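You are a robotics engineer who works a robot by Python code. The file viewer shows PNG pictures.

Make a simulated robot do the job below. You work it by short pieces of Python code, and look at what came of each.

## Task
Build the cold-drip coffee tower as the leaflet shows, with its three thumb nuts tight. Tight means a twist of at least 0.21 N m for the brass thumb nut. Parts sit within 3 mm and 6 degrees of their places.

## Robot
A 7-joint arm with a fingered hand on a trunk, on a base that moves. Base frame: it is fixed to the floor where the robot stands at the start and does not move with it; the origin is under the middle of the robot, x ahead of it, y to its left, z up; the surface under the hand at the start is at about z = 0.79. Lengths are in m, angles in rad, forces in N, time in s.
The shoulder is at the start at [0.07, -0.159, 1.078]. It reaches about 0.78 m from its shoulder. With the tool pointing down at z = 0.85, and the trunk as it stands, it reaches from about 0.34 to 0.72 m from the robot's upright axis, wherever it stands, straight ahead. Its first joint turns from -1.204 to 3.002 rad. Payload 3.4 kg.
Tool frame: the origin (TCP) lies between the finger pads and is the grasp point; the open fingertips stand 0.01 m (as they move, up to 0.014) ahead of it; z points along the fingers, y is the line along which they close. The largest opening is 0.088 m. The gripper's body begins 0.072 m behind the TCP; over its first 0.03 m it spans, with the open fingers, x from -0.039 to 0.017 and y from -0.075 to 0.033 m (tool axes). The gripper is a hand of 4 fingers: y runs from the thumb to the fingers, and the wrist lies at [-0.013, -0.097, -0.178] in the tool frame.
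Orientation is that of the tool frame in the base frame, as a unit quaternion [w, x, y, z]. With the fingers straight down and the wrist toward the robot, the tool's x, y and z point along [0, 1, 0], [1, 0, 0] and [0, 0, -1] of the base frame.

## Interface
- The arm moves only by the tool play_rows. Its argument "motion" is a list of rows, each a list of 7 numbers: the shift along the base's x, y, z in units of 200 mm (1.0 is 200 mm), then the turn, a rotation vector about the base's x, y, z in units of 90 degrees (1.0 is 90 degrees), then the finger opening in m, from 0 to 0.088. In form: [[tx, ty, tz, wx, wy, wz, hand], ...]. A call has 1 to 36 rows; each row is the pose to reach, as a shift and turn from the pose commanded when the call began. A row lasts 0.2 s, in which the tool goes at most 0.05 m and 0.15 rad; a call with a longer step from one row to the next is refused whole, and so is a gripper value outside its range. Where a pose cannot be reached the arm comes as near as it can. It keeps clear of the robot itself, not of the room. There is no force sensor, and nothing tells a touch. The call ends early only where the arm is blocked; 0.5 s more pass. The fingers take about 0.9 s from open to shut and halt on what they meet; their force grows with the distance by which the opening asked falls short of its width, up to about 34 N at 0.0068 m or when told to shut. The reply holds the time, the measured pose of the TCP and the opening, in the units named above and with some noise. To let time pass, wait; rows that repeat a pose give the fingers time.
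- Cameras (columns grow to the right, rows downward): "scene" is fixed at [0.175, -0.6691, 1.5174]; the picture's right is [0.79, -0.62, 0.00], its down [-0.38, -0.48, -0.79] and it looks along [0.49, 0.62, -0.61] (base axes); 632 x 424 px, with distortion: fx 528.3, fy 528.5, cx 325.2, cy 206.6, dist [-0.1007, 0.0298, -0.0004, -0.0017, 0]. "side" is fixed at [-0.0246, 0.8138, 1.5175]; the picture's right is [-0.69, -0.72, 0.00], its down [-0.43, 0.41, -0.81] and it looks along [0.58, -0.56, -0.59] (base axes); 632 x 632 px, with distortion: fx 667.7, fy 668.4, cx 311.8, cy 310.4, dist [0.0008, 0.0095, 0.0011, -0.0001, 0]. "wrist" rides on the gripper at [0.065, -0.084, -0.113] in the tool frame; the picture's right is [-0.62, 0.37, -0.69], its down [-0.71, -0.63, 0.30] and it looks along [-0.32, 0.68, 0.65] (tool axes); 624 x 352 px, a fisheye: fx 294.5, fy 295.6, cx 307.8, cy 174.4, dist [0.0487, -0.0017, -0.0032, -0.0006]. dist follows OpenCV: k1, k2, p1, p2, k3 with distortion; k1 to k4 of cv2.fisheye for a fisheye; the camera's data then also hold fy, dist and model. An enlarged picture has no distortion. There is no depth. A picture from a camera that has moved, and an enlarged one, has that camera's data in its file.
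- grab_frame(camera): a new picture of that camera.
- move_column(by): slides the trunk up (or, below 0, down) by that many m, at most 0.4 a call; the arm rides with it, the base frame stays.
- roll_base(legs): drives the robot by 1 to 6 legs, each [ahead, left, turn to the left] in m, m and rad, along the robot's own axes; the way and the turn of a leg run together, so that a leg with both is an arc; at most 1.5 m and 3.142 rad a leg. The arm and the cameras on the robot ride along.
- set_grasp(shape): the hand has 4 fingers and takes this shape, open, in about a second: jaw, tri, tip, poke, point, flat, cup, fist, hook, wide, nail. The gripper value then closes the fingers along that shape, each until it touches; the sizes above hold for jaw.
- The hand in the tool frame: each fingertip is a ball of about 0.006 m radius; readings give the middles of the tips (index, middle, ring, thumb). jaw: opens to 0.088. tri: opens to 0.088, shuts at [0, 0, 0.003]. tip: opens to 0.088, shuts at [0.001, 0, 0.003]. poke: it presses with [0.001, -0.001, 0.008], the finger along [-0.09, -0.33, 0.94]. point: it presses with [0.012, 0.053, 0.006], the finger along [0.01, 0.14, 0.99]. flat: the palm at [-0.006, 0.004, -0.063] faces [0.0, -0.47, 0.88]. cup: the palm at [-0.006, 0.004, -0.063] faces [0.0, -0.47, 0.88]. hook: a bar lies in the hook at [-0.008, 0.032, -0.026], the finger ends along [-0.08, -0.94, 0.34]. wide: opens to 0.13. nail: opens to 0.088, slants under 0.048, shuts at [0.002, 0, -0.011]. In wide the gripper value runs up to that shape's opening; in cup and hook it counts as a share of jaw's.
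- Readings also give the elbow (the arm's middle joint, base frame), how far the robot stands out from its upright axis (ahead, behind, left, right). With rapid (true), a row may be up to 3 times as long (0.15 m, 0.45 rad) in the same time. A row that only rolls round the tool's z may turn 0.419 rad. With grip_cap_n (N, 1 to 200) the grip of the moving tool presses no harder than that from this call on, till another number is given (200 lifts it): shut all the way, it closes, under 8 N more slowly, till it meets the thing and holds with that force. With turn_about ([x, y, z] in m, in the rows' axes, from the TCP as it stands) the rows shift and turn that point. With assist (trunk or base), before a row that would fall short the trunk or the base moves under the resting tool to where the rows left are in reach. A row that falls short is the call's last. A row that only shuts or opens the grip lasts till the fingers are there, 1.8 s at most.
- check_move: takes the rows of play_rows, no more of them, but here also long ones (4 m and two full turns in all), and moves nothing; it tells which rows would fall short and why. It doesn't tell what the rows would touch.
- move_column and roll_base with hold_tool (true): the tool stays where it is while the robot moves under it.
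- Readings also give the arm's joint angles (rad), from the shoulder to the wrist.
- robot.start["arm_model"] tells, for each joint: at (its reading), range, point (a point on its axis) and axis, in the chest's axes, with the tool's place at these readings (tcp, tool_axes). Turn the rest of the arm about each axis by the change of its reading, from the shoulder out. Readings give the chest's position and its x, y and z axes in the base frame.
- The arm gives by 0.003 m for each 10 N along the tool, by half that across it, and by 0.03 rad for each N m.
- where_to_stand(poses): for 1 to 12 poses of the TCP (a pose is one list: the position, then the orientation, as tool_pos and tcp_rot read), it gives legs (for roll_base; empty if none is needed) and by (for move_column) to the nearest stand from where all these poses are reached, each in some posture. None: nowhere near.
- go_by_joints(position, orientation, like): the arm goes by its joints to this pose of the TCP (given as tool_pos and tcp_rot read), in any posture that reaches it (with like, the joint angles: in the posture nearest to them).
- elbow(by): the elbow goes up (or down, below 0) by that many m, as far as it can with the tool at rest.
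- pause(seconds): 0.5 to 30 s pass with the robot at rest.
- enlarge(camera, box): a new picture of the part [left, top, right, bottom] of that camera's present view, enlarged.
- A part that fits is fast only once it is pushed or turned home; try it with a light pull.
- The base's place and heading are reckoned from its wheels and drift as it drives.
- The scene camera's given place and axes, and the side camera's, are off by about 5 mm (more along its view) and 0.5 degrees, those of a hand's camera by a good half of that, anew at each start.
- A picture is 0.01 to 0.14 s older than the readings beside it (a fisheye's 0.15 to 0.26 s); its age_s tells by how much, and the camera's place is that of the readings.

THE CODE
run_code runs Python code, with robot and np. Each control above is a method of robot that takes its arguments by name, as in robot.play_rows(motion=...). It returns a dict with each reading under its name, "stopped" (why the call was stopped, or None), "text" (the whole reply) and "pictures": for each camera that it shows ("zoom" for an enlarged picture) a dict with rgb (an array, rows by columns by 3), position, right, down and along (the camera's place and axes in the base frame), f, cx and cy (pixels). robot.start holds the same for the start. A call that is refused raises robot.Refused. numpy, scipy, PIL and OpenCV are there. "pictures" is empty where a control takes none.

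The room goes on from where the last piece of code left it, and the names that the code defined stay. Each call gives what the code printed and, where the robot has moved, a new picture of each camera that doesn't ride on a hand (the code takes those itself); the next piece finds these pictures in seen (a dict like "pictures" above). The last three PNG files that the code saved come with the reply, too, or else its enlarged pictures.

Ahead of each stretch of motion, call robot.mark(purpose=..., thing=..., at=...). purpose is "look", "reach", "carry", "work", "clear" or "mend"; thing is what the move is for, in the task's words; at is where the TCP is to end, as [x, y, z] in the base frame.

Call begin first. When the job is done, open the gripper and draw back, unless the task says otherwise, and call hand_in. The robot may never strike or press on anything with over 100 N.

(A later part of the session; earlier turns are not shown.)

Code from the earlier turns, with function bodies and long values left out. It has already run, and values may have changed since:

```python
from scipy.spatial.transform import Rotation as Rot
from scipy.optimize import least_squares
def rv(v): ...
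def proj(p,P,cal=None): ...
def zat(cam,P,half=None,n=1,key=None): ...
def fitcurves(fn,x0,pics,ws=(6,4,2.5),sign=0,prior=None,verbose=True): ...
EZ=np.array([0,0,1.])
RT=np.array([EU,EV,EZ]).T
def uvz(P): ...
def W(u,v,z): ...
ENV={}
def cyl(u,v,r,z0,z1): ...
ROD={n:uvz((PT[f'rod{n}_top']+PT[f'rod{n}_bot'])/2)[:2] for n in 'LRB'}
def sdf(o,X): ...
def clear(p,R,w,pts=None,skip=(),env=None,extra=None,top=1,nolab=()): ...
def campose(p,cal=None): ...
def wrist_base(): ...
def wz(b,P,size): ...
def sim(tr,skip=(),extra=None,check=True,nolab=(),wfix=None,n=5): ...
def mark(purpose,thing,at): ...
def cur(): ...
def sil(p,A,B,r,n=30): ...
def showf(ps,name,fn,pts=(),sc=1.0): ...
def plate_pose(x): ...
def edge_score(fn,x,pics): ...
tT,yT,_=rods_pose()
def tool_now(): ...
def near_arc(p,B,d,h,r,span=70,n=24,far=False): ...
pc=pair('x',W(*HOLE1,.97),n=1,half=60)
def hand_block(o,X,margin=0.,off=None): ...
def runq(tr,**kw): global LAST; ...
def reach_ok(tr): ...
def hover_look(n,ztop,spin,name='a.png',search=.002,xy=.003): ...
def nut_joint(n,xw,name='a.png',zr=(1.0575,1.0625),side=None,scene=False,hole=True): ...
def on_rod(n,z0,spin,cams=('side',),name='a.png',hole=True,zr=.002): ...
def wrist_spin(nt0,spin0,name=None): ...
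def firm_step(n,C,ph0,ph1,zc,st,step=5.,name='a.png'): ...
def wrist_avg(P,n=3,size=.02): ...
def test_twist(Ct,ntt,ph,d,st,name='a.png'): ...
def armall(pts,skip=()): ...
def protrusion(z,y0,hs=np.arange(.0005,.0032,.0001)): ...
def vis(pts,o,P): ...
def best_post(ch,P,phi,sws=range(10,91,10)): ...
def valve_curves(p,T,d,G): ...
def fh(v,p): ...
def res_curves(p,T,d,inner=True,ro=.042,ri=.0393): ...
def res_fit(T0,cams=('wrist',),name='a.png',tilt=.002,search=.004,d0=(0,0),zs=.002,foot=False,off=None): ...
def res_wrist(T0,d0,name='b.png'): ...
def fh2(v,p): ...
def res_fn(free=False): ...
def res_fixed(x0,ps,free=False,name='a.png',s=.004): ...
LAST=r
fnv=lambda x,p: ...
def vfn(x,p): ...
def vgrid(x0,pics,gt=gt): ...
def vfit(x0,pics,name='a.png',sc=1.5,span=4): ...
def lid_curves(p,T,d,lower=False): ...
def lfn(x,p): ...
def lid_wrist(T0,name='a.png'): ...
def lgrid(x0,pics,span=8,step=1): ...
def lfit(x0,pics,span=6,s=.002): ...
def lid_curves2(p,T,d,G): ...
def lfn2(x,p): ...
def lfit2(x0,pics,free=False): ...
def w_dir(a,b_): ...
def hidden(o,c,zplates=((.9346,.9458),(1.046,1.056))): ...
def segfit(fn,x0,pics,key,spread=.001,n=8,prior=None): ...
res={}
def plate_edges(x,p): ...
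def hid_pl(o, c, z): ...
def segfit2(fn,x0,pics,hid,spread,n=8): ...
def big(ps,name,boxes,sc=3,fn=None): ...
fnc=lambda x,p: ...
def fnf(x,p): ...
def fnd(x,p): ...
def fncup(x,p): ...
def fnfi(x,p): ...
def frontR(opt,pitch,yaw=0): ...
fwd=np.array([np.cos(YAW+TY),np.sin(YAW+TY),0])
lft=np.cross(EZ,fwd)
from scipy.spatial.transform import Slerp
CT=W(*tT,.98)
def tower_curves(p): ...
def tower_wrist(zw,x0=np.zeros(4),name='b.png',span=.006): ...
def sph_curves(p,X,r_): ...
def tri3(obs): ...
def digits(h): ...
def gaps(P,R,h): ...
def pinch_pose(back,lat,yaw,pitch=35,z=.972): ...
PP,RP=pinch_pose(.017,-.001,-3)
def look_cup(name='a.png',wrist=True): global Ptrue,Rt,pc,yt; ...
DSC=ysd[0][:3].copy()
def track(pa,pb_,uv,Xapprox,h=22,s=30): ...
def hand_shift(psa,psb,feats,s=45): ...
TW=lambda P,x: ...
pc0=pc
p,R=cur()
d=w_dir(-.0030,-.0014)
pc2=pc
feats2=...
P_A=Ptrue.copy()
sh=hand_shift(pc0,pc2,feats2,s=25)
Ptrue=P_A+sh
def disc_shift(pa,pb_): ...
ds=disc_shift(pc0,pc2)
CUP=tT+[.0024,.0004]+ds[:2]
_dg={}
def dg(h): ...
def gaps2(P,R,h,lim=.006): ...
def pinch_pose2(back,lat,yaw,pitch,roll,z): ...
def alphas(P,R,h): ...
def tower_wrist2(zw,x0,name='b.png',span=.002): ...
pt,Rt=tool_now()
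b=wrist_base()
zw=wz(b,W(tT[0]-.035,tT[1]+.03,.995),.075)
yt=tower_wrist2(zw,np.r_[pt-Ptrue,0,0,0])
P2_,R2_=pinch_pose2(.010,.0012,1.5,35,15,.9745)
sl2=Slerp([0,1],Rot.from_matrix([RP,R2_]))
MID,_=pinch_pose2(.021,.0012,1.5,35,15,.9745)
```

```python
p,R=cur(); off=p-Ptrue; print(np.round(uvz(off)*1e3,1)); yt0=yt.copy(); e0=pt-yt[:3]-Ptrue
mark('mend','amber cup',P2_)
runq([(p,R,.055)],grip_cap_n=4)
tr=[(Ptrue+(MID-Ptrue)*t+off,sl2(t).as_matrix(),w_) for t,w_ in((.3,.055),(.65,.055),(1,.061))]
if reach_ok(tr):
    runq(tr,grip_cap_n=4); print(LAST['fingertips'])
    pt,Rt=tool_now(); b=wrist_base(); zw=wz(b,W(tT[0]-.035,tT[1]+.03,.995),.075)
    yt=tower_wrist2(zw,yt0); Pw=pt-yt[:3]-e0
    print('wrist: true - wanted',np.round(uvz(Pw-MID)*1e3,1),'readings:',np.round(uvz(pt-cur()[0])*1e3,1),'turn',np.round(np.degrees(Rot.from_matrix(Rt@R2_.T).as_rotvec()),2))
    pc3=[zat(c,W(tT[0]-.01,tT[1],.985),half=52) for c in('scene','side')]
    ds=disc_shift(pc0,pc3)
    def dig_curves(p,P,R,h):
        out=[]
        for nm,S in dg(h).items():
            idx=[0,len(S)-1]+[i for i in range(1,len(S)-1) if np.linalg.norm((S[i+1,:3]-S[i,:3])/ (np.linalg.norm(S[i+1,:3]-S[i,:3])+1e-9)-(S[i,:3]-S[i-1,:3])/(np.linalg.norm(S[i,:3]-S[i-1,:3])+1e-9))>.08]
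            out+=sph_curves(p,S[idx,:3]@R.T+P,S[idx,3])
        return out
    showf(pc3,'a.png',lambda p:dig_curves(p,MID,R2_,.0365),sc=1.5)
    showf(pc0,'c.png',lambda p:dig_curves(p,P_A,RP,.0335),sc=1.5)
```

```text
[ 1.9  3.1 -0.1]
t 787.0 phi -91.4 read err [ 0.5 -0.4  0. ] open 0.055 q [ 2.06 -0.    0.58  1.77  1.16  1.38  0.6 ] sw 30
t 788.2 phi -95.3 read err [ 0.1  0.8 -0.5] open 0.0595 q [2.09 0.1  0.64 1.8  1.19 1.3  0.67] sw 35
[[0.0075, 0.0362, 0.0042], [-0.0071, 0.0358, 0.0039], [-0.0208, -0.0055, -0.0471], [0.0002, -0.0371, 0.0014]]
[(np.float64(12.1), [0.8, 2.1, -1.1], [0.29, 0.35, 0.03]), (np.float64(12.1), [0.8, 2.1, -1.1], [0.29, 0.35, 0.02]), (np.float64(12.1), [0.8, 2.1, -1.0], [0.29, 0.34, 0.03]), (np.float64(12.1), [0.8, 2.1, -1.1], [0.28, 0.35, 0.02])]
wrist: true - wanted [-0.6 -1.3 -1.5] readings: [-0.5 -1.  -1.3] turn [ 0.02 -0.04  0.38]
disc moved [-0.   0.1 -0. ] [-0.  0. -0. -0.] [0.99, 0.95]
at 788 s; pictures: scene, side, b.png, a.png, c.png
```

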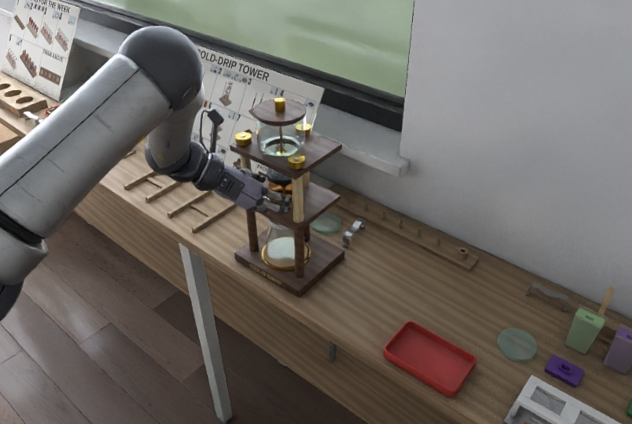

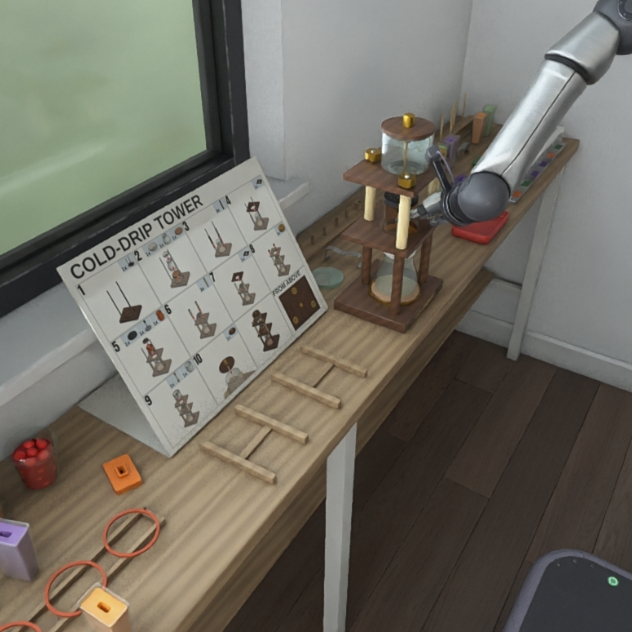

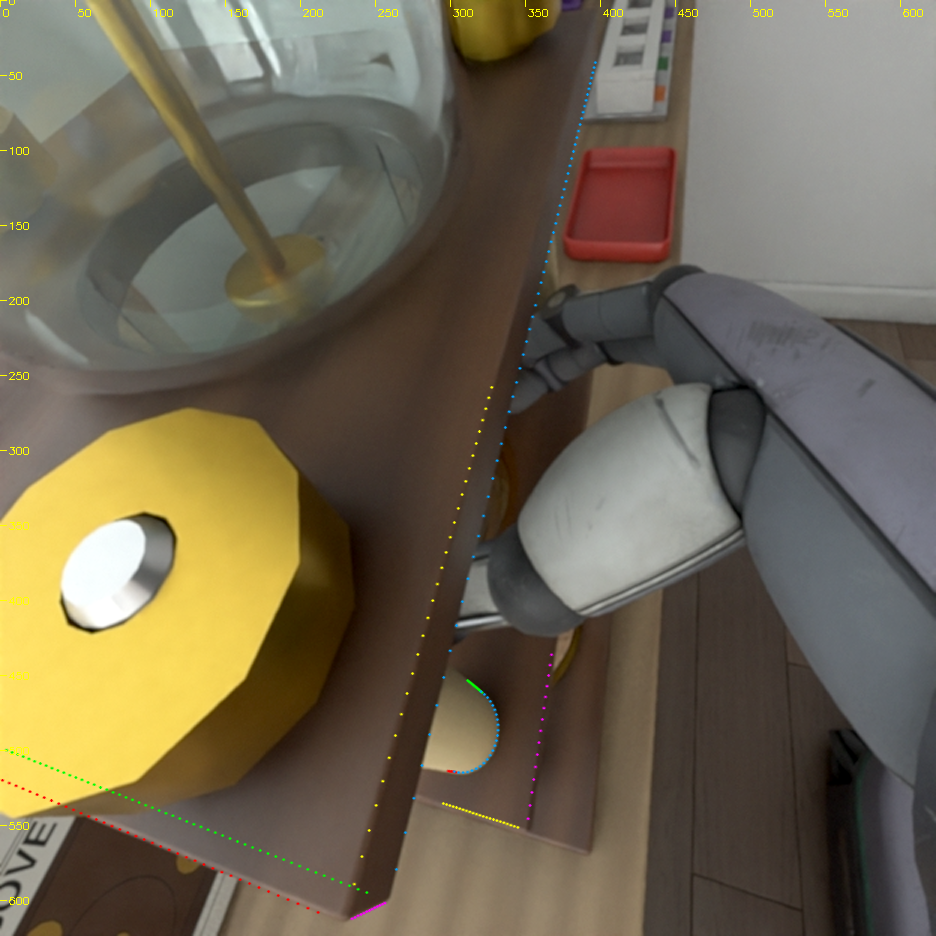

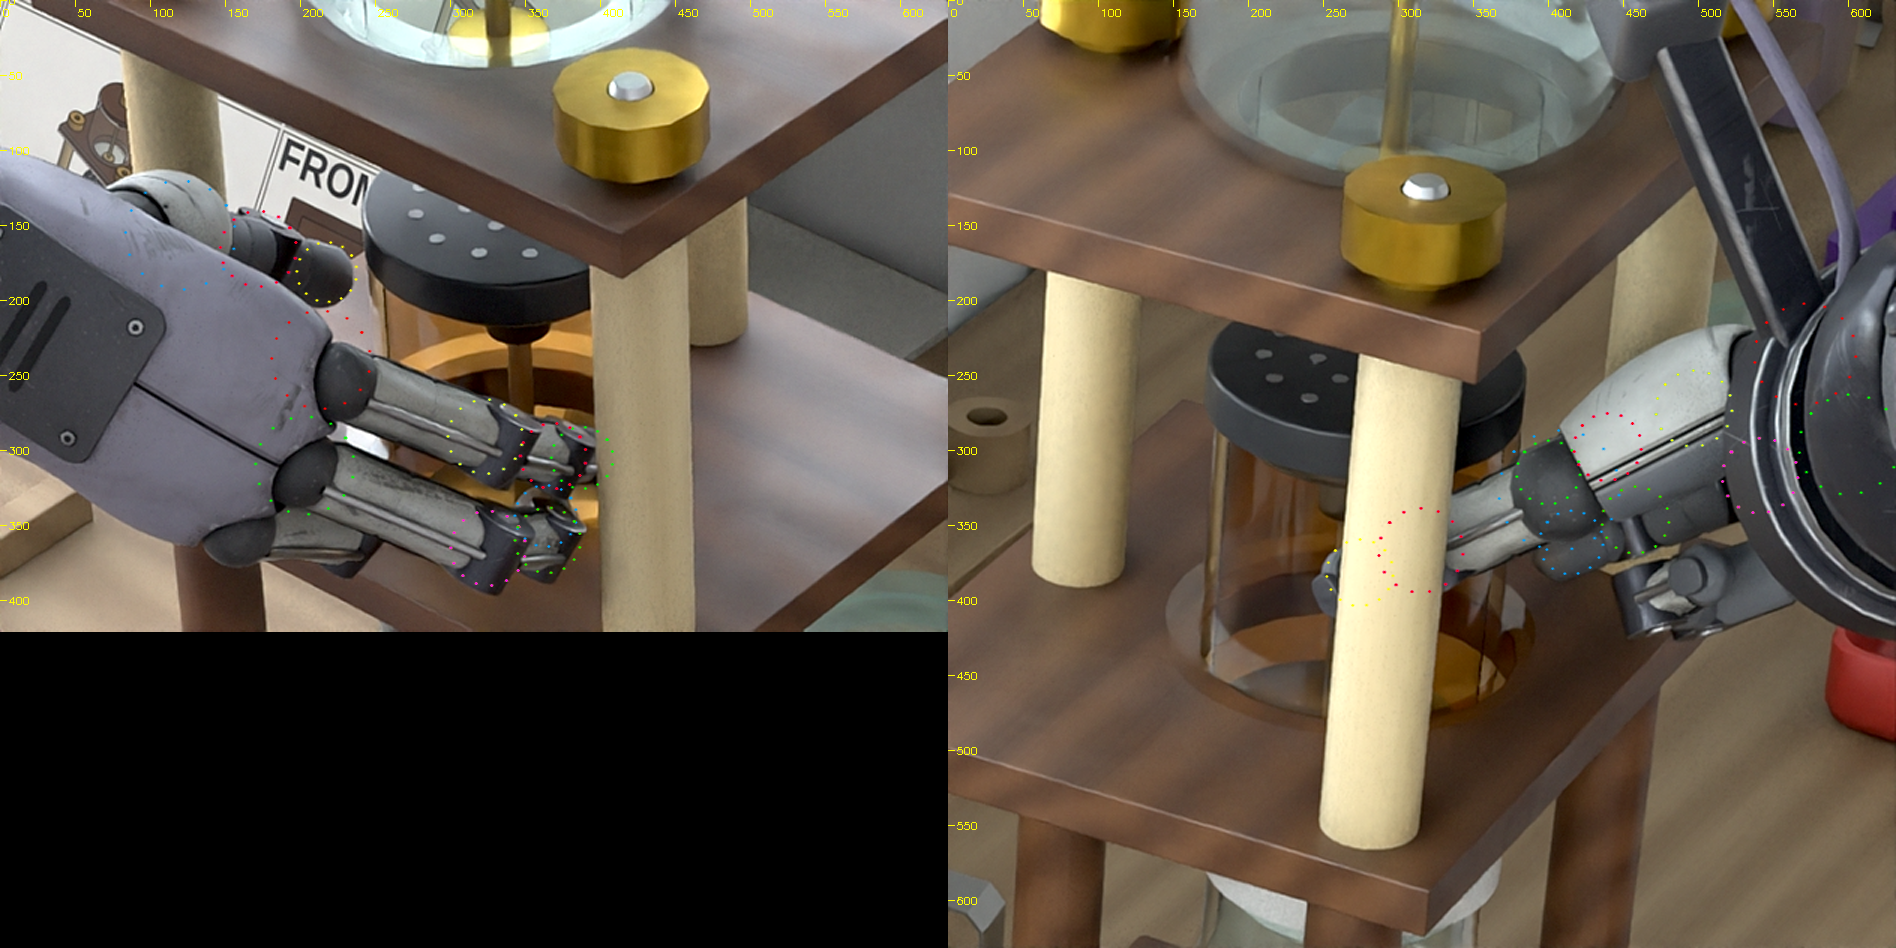

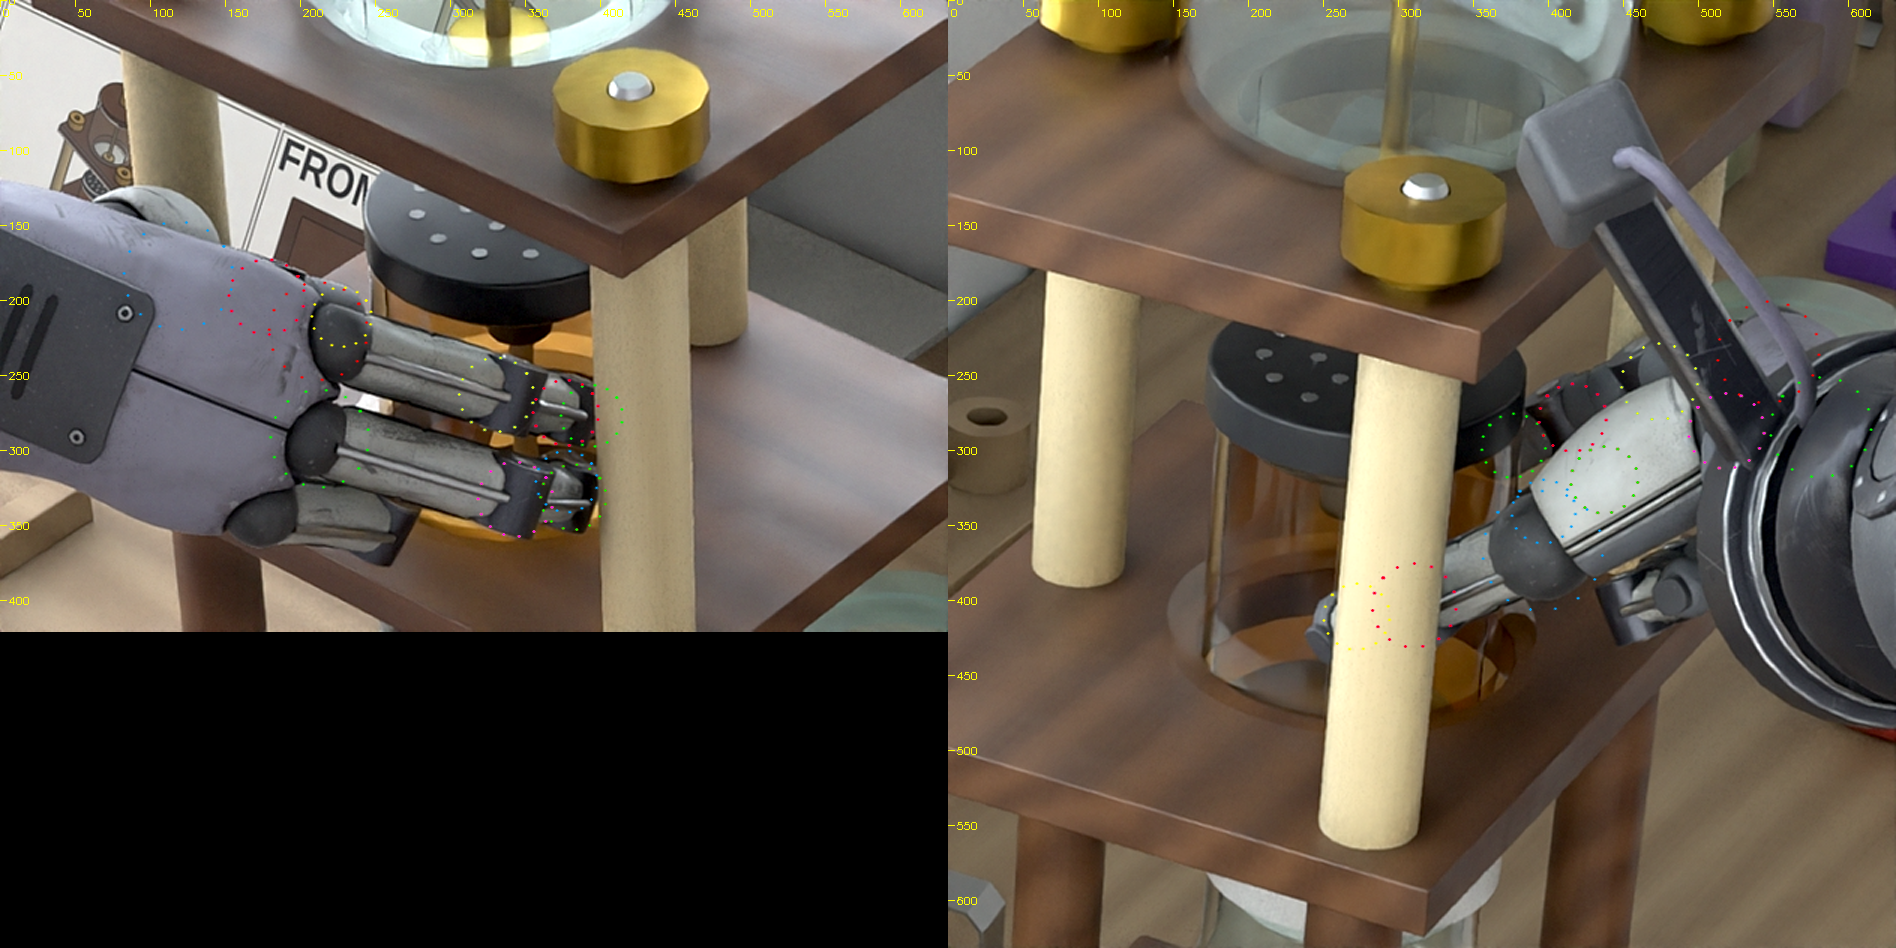

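```python
p,R=cur(); PM=MID+w_dir(-.0006,-.0011)-EZ*.0013
G=p+(P2_-PM); print(gaps2(PM,R2_,.036,.005))
runq([(p+(G-p)*.5,R,.061),(G,R,.061)],grip_cap_n=4); print(LAST['fingertips'])
pc4=[zat(c,W(tT[0]-.01,tT[1],.985),half=52) for c in('scene','side')]
T2=lambda P,x:P+R2_@np.array(x)
feats3=[(0,(135/1.5,328/1.5),T2(PM,(0,.0,-.11))),(0,(345/1.5,380/1.5),T2(PM,(.009,.025,-.066))),(0,(308/1.5,478/1.5),T2(PM,(-.009,.033,-.064))),
       (1,((1560-948)/1.5,485/1.5),T2(PM,(.001,-.045,-.043))),(1,((1690-948)/1.5,580/1.5),T2(PM,(-.021,-.006,-.047))),(1,((1785-948)/1.5,320/1.5),T2(PM,(.025,-.078,-.13)))]
sh=hand_shift(pc3,pc4,feats3); P_B=PM+sh
print('true - wanted',np.round(uvz(P_B-P2_)*1e3,1),gaps2(P_B,R2_,.036,.005),alphas(P_B,R2_,.034))
ds=disc_shift(pc0,pc4)
showf(pc4,'a.png',lambda p:dig_curves(p,P_B,R2_,.036),sc=1.5)
```

```text
{'middle-uR': 4.6, 'thumb-uL': 3.2, 'thumb-cup': 3.8}
t 789.0 phi -95.4 read err [ 0.1 -0.5 -0.2] open 0.0595 q [2.08 0.1  0.64 1.75 1.2  1.29 0.63] sw 35
[[0.0075, 0.0362, 0.0042], [-0.0071, 0.0358, 0.0039], [-0.0208, -0.0055, -0.0471], [0.0002, -0.0371, 0.0014]]
shift [11.4  1.6  1.8] res [ 0.3 -0.3 -0.2  0.1  0.1 -0.1  0.3  0.1  0.  -0.7 -0.1  0.9] [0.97, 0.88, 0.97, 0.96, 0.89, 0.94]
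true - wanted [-0.1 -0.1  0.5] {'index-cup': 2.9, 'middle-uR': 2.8, 'middle-cup': 2.7, 'thumb-uL': 2.1, 'thumb-cup': 1.6} {'thumb_index': np.float64(13.6), 'thumb_mid': np.float64(20.3), 'z': [0.973, 0.962, 0.982]}
disc moved [-0.   0.1 -0. ] [-0.  0. -0. -0.] [0.98, 0.95]
at 789 s; pictures: scene, side, a.png
```

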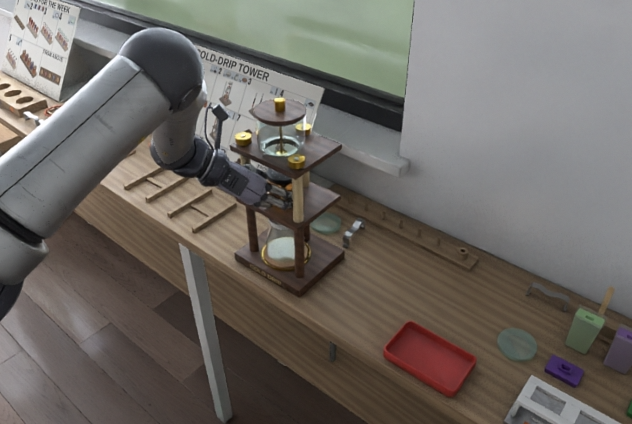

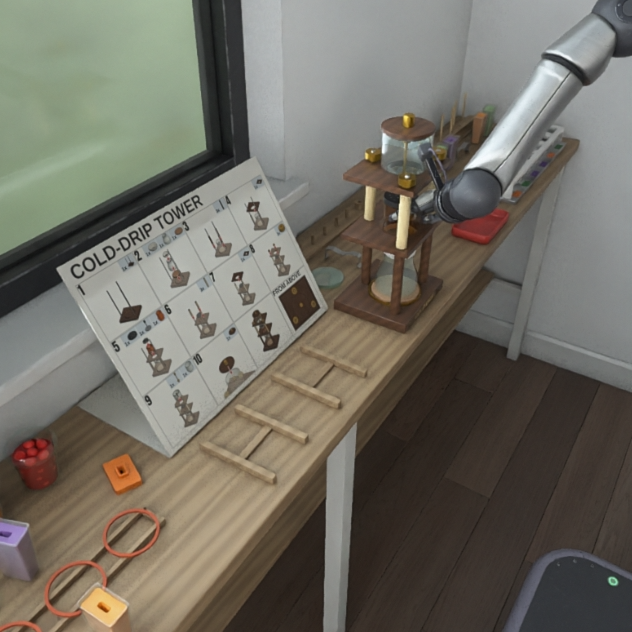

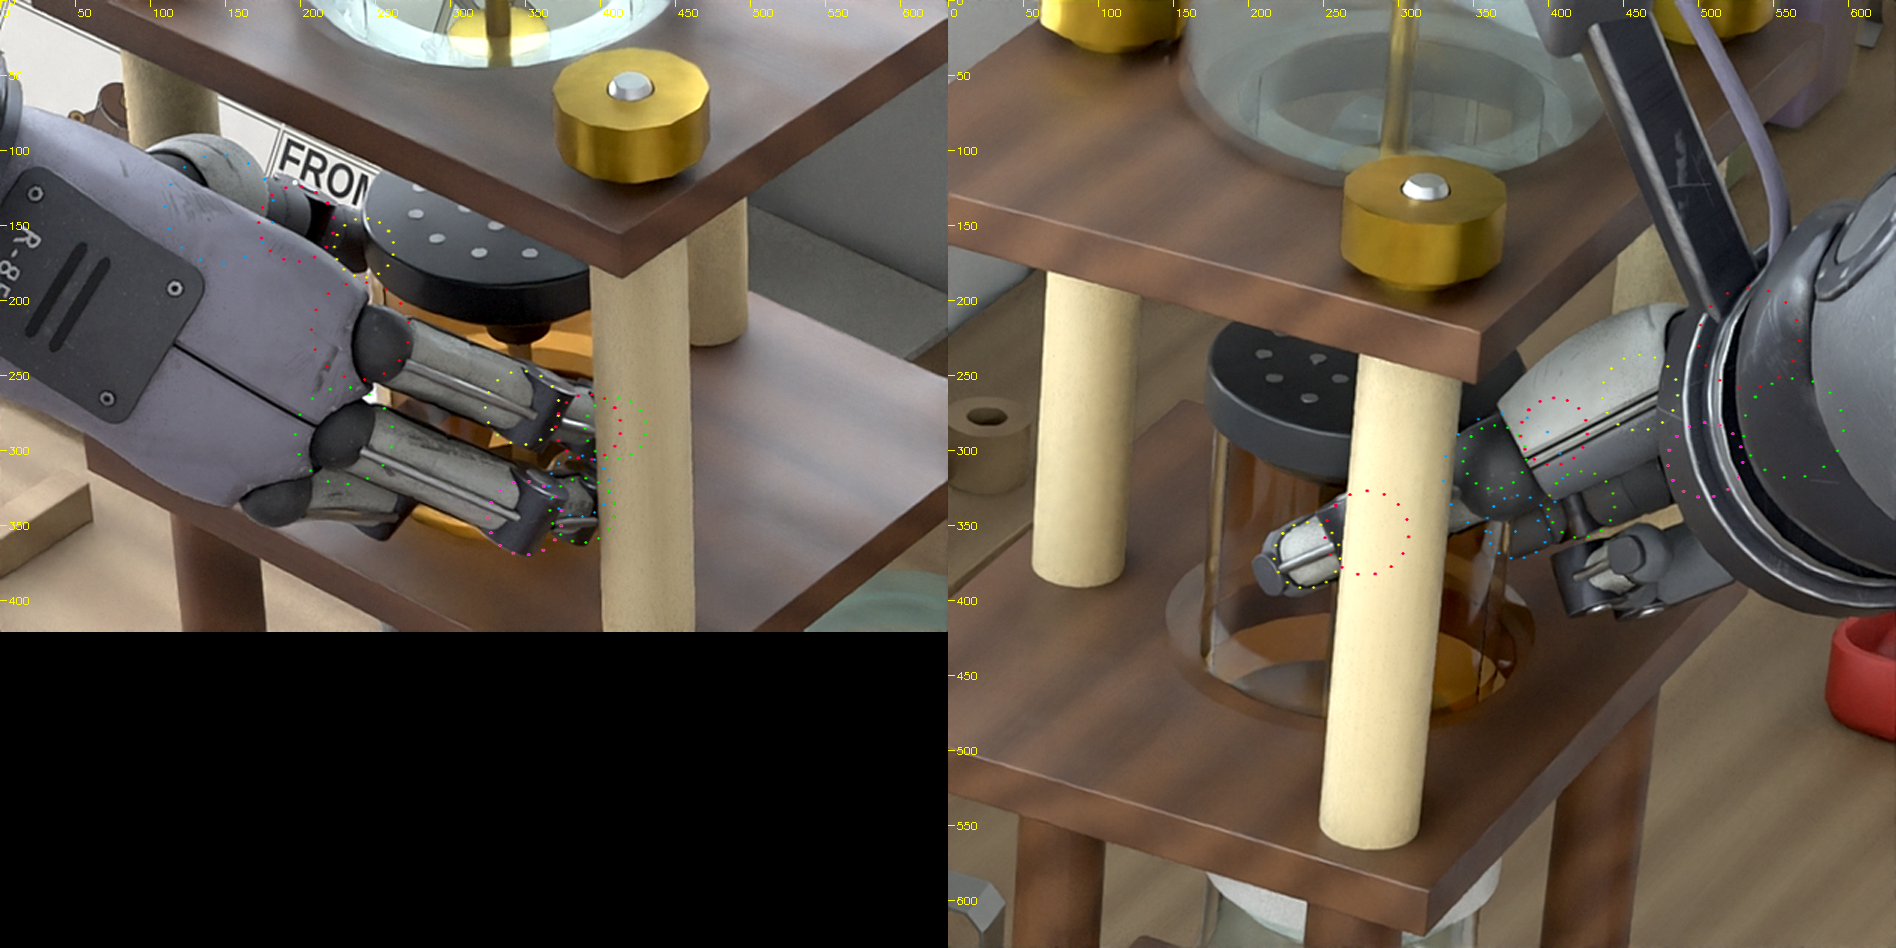

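```python
def pt_shift(pa,pb_,obs,name,h=22,s=18):
    o2=[(ci,)+track(pa[ci],pb_[ci],uv,Xa,h=h,s=s) for ci,uv,Xa in obs]
    r_=least_squares(lambda t:np.concatenate([proj(pb_[ci],[X+t])[0]-u1 for ci,X,u1,sc in o2]),np.zeros(3),x_scale=1e-3)
    print(name,'moved',np.round(uvz(r_.x)*1e3,1),np.round(r_.fun,1),[round(o[3],2) for o in o2]); return uvz(r_.x)
NUTO=[(0,(630/1.5,90/1.5),W(*ROD['R'],1.071)),(1,((1425-948)/1.5,190/1.5),W(*ROD['L'],1.071))]
p,R=cur()
runq([(p,R,0.0)],grip_cap_n=5); print(LAST['fingertips'])
d=w_dir(-.0031,-.0011)
runq([(p+d*.5,R,0.),(p+d,R,0.)],grip_cap_n=5); print(LAST['fingertips'])
pc5=[zat(c,W(tT[0]-.01,tT[1],.985),half=52) for c in('scene','side')]
ds=disc_shift(pc0,pc5); pt_shift(pc0,pc5,NUTO,'tower')
feats4=[(0,(175/1.5,288/1.5),T2(P_B,(0,.0,-.11))),(0,(107/1.5,398/1.5),T2(P_B,(-.025,.0,-.11))),(1,((1750-948)/1.5,290/1.5),T2(P_B,(.025,-.078,-.13))),(1,((1700-948)/1.5,420/1.5),T2(P_B,(0,-.06,-.10)))]
sh=hand_shift(pc4,pc5,feats4,s=22)
showf(pc5,'a.png',lambda p:[],sc=1.5)
```

```text
t 790.0 phi -95.4 read err [-0.2 -0.5  0.1] open 0.0527 q [2.08 0.09 0.64 1.75 1.2  1.29 0.63] sw 35
[[0.0071, 0.0333, 0.0038], [-0.0065, 0.0334, 0.0038], [-0.021, -0.0059, -0.0496], [-0.0003, -0.0308, 0.0031]]
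t 791.3 phi -95.2 read err [ 1.2  0.1 -1. ] open 0.051 q [2.08 0.1  0.64 1.76 1.2  1.29 0.64] sw 35
[[0.0073, 0.0318, 0.0041], [-0.0066, 0.0329, 0.0031], [-0.0214, -0.0053, -0.0529], [-0.0003, -0.0308, 0.0031]]
disc moved [-1.4  0.3 -0.1] [-0.2  0.3 -0.2 -0.3] [0.9, 0.93]
tower moved [ 0.  0. -0.] [-0.  0. -0. -0.] [0.94, 0.98]
shift [-2.2 -0.4 -0.1] res [-0.1  0.3 -0.2  0.2  0.   0.3 -0.4 -1. ] [0.96, 0.97, 0.98, 0.98]
at 791 s; pictures: scene, side, a.png
```

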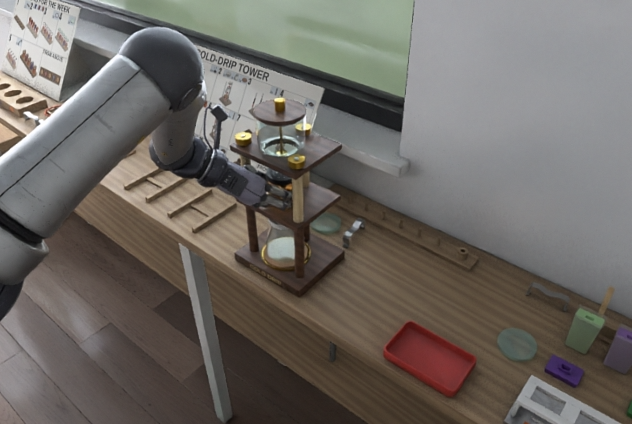

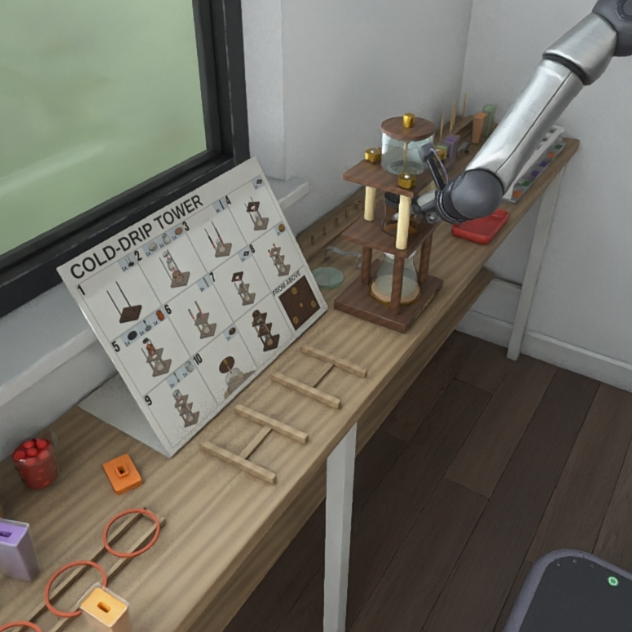

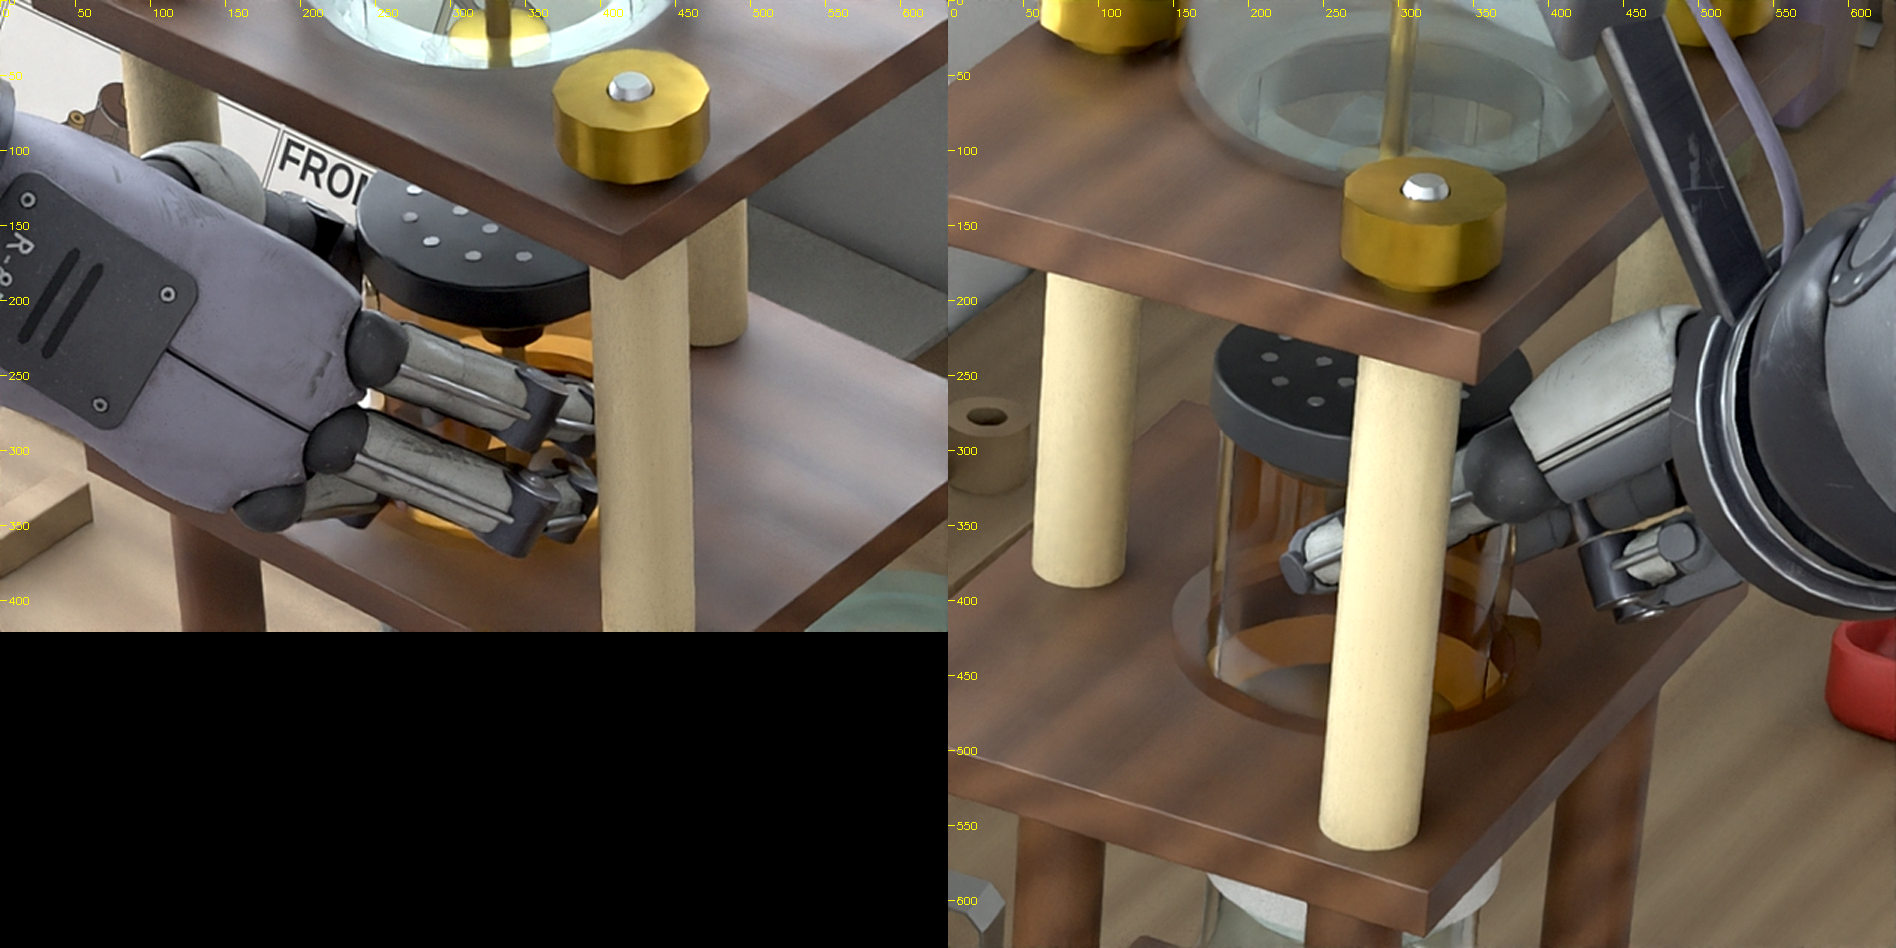

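```python
p,R=cur(); d=w_dir(-.0011,-.0014)
runq([(p+d,R,0.)],grip_cap_n=5); print(LAST['fingertips'])
pc6=[zat(c,W(tT[0]-.01,tT[1],.985),half=52) for c in('scene','side')]
ds=disc_shift(pc0,pc6); pt_shift(pc0,pc6,NUTO,'tower')
sh=hand_shift(pc4,pc6,feats4,s=26); P_C=P_B+sh
print('disc from axis',np.round(np.array([3.3,1.2])+ds[:2]*1e3,1))
showf(pc6,'a.png',lambda p:[],sc=1.5)
```

```text
t 792.0 phi -95.2 read err [-0.   0.6 -0.5] open 0.051 q [2.08 0.1  0.64 1.77 1.19 1.29 0.65] sw 35
[[0.0068, 0.031, 0.0046], [-0.0069, 0.0315, 0.0034], [-0.0214, -0.0053, -0.0529], [-0.0003, -0.0308, 0.0031]]
disc moved [-2.9 -1.   0. ] [-0.1  0.2 -0.1 -0.1] [0.81, 0.85]
tower moved [ 0.  0. -0.] [ 0. -0.  0.  0.] [0.96, 0.98]
shift [-4.1 -2.1 -0. ] res [-0.3  0.5 -0.3  0.4 -0.1 -0.2 -0.5 -0.6] [0.95, 0.92, 0.97, 0.99]
disc from axis [0.4 0.2]
at 792 s; pictures: scene, side, a.png
```

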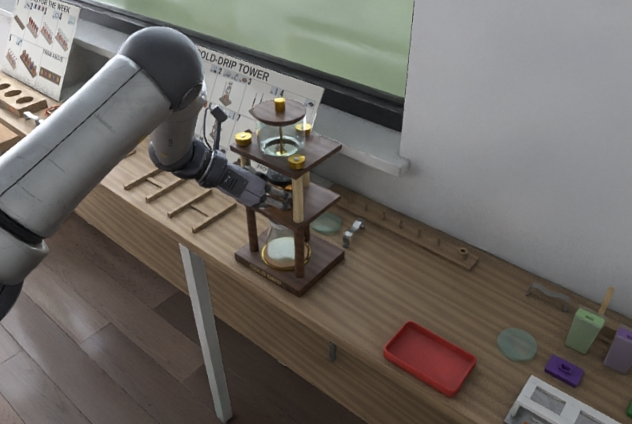

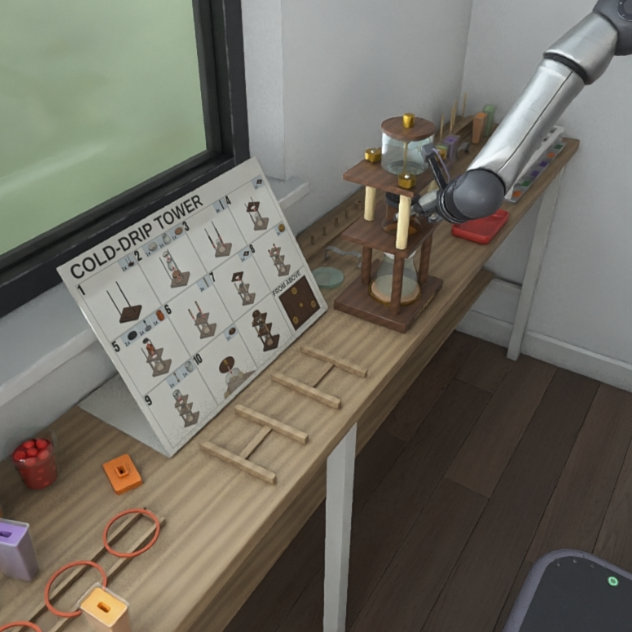

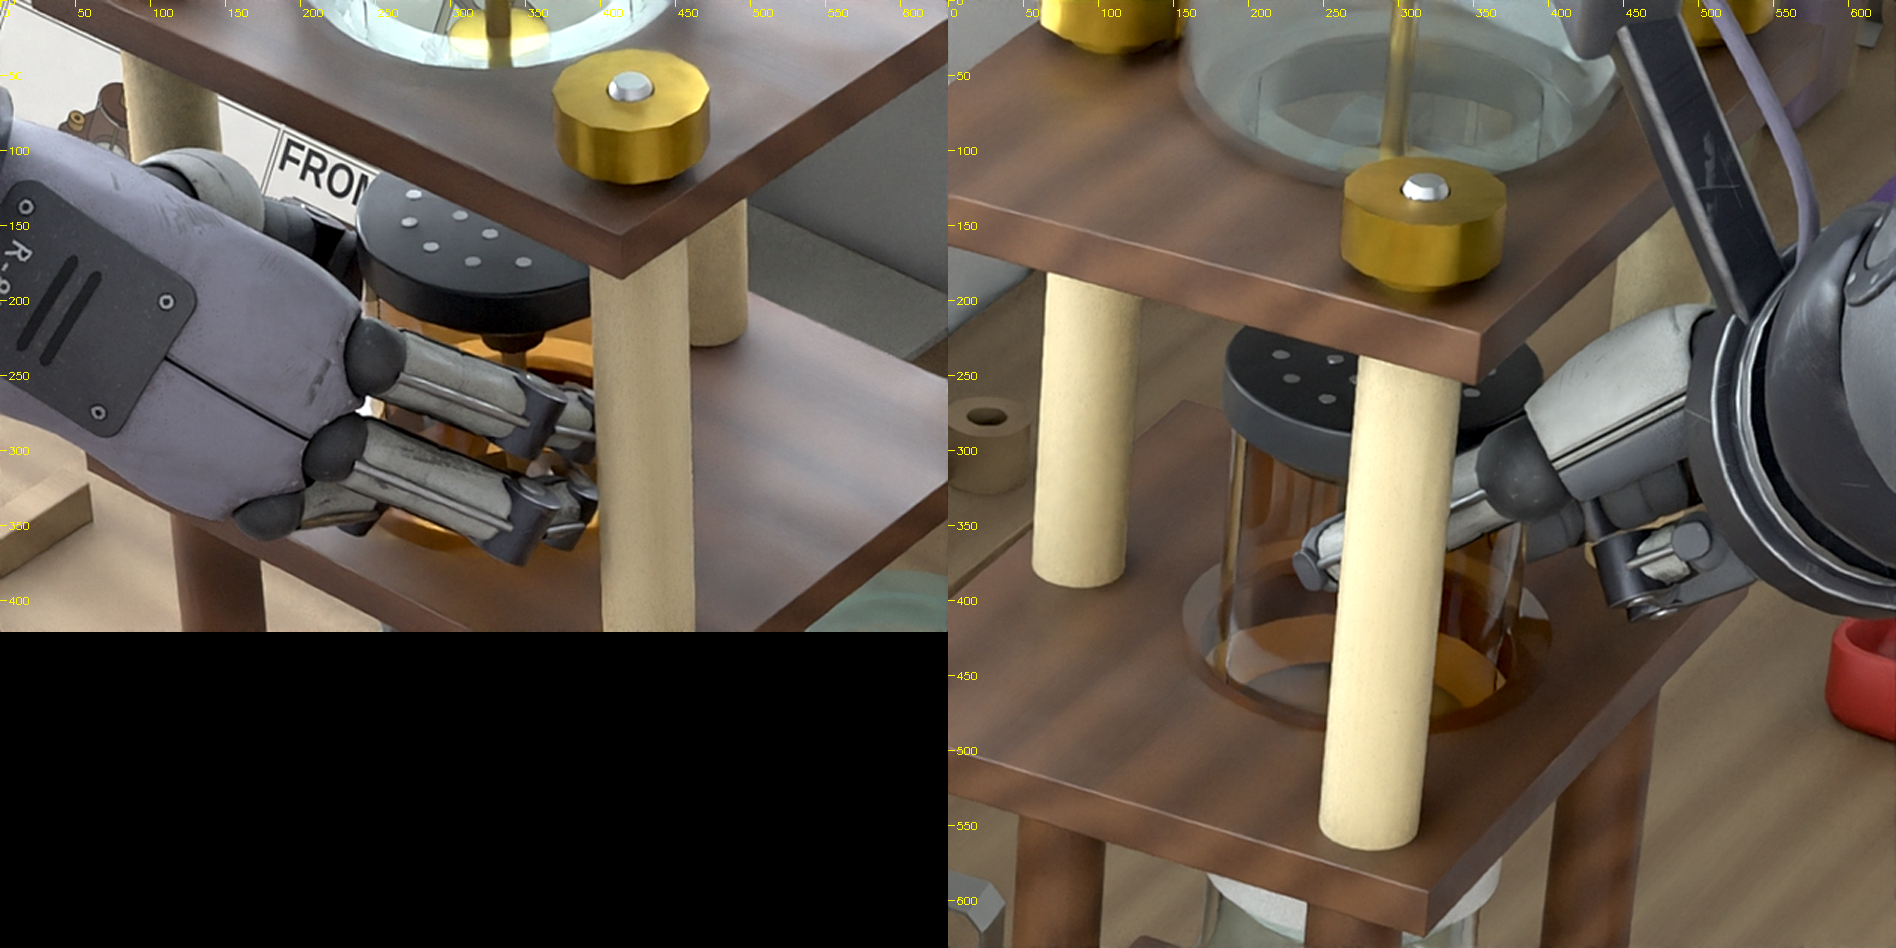

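```python
CUP=tT+[.0024,.0004]+ds[:2]
ENV['cup']=cyl(*CUP,.0285,.9507,.9955); ENV['cupfl']=cyl(*CUP,.035,.946,.9507); ENV['disc']=cyl(*(tT+[.0034,.001]+ds[:2]),.0294,.9955,1.005)
print(gaps2(P_C,R2_,.036,.005))
p,R=cur(); off=p-P_C
OUT=P_C-fwd*.15+EZ*.05
mark('clear','amber cup',OUT)
runq([(p,R,.060)],grip_cap_n=5); print(LAST['fingertips'])
pc7=[zat(c,W(tT[0]-.01,tT[1],.985),half=52) for c in('scene','side')]
ds=disc_shift(pc0,pc7); print('disc from axis',np.round(np.array([3.3,1.2])+ds[:2]*1e3,1))
for t in (.003,.006,.010,.015,.02,.03): print(t,gaps2(P_C-fwd*t+lft*min(t,.008)*.1+EZ*t*.1,R2_,.036,.006))
```

```text
{'index-cup': 4.0, 'middle-uR': 2.0, 'middle-cup': 4.1, 'thumb-uL': 4.0, 'thumb-cup': 1.0}
t 793.3 phi -95.3 read err [ 1.2  0.4 -0.5] open 0.0612 q [2.08 0.1  0.64 1.78 1.19 1.29 0.65] sw 35
[[0.0082, 0.0354, 0.0038], [-0.0065, 0.0366, 0.0025], [-0.0209, -0.006, -0.0474], [-0.0002, -0.0378, 0.0029]]
disc moved [-2.7 -0.7 -0. ] [-0.2  0.3 -0.2 -0.3] [0.81, 0.94]
disc from axis [0.6 0.5]
0.003 {'index-uR': 5.9, 'index-cup': 4.8, 'middle-uR': 3.0, 'middle-cup': 5.5, 'thumb-uL': 3.6, 'thumb-cup': 2.0}
0.006 {'index-cup': 5.8, 'middle-uR': 4.1, 'thumb-uL': 3.3, 'thumb-cup': 3.2}
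0.01 {'middle-uR': 5.9, 'thumb-uL': 3.1, 'thumb-cup': 4.9}
0.015 {'thumb-uL': 3.9}
0.02 {'thumb-uL': 5.9}
0.03 {}
at 793 s; pictures: scene, side, 2813_zoom.png, 2814_zoom.png
```

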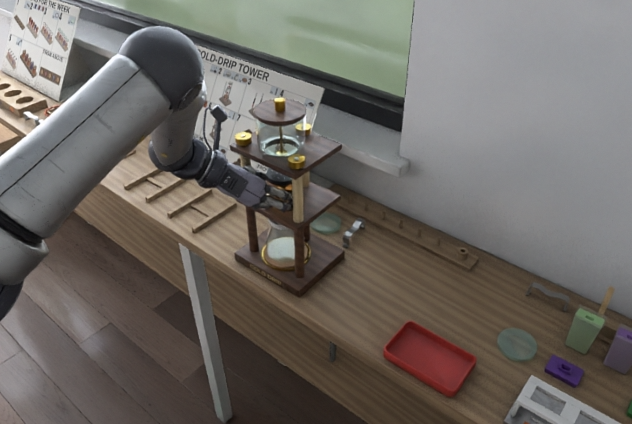

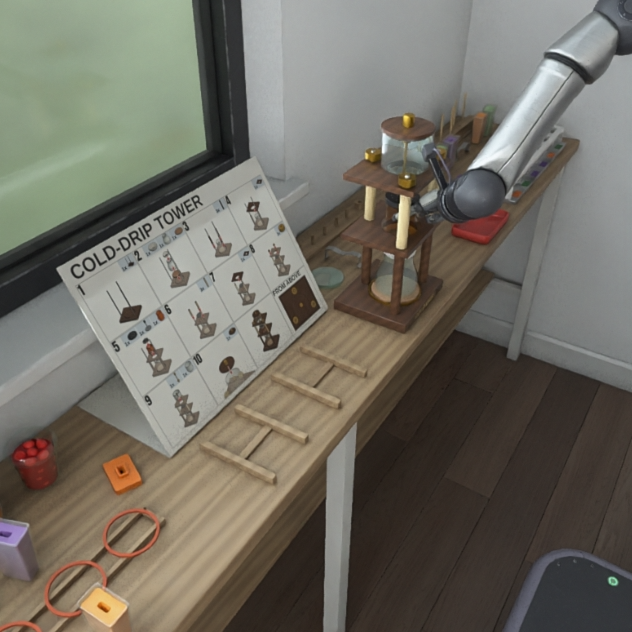

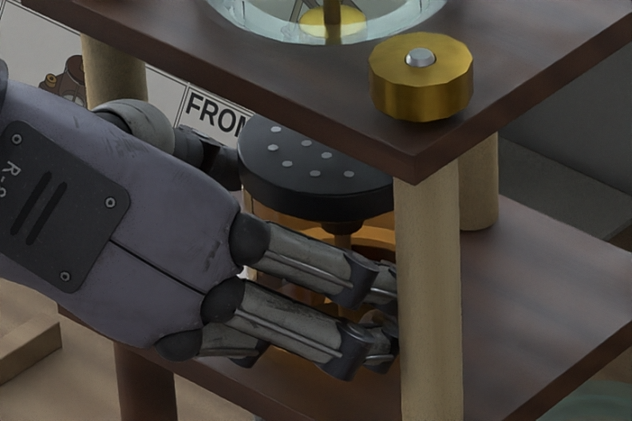

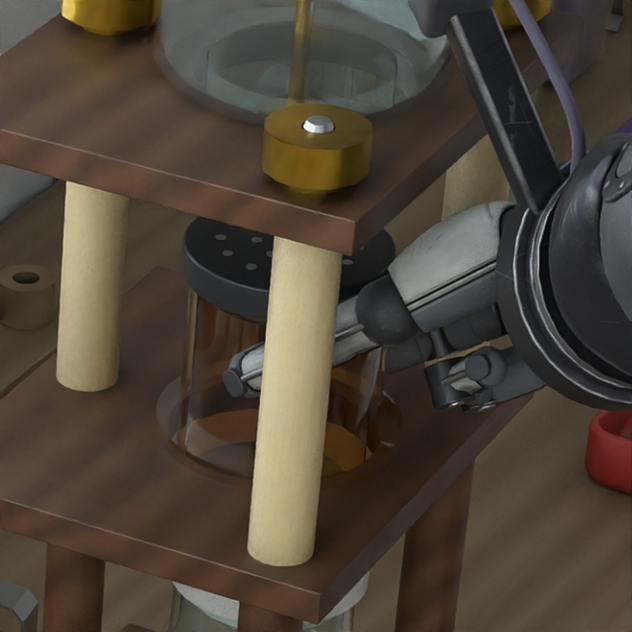

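```python
p,R=cur()
tr=[(p-fwd*t+lft*min(t,.008)*.1+EZ*dz,R,w_) for t,dz,w_ in((.004,.0004,.06),(.011,.001,.06),(.021,.002,.06),(.035,.004,.06),(.055,.008,.06),(.08,.015,.06),(.105,.025,.088),(.128,.036,.088),(.143,.045,.088),(.15,.05,.088))]
if sim(tr[3:],check=False,n=3) is None and reach_ok(tr):
    runq(tr,grip_cap_n=5)
    print('hand clearance',clear(cur()[0]-off,cur()[1],.088,skip=('table',)))
    pm=[zat(c,W(*tT,.985),half=52,n=2) for c in('scene','side')]
    AX=lambda z:tT+np.array([.00065,-.00025])+(z-.814)/(1.071-.814)*np.array([-.00075,.00005])
    ysd,fd=segfit2(fnd,np.r_[tT+[.0007,.0003],1.005,.0294,.0094],pm,hidden,np.array([.0006,.0006,.0003,.0002,.0002]),n=8)
    ysu,fu=segfit2(fncup,np.r_[tT+[-.0003,-.0003],.9507,.035,.0282],pm,hidden,np.array([.0004,.0004,.0003,.0002,.0002]),n=8)
    ysi,fi=segfit2(fnfi,np.r_[tT+[.0006,-.0004],.929],pm,lambda o,c:hidden(o,c,zplates=((1.046,1.056),)),np.array([.0006,.0006,.0003]),n=8)
    for nm,y in(('disc',ysd[0]),('cup',ysu[0]),('filter',ysi[0])): print(nm,np.round((y[:2]-AX(y[2]))*1e3,1),round(y[2],4))
    big(pm,'a.png',[(190,110,490,400),(160,200,450,520)],fn=lambda p:fd(ysd[0],p)+fu(ysu[0],p)+fi(ysi[0],p))
```

```text
7 rows; hand [(0.0081, 'uL', 'thumb', 0), (0.0129, 'plate1', 'middle', 0), (0.0133, 'rodL', 'thumb', 0)] arm (0.114, 'rodL', 0) q [2.34 0.18 0.79 2.37 1.33 1.51 0.96] sw 37 e 0.0002 limit margin 0.14 (4, 6)
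t 796.5 phi -95.3 read err [1.1 0.4 0.7] open 0.0803 q [2.35 0.18 0.79 2.37 1.34 1.5  0.95] sw 37
hand clearance (0.1013, 'plate2', 'thumb')
disc [0.6 0.7] 1.0049
cup [-0.6 -0. ] 0.9507
filter [0.6 0.1] 0.9287
at 798 s; pictures: scene, side, a.png
```

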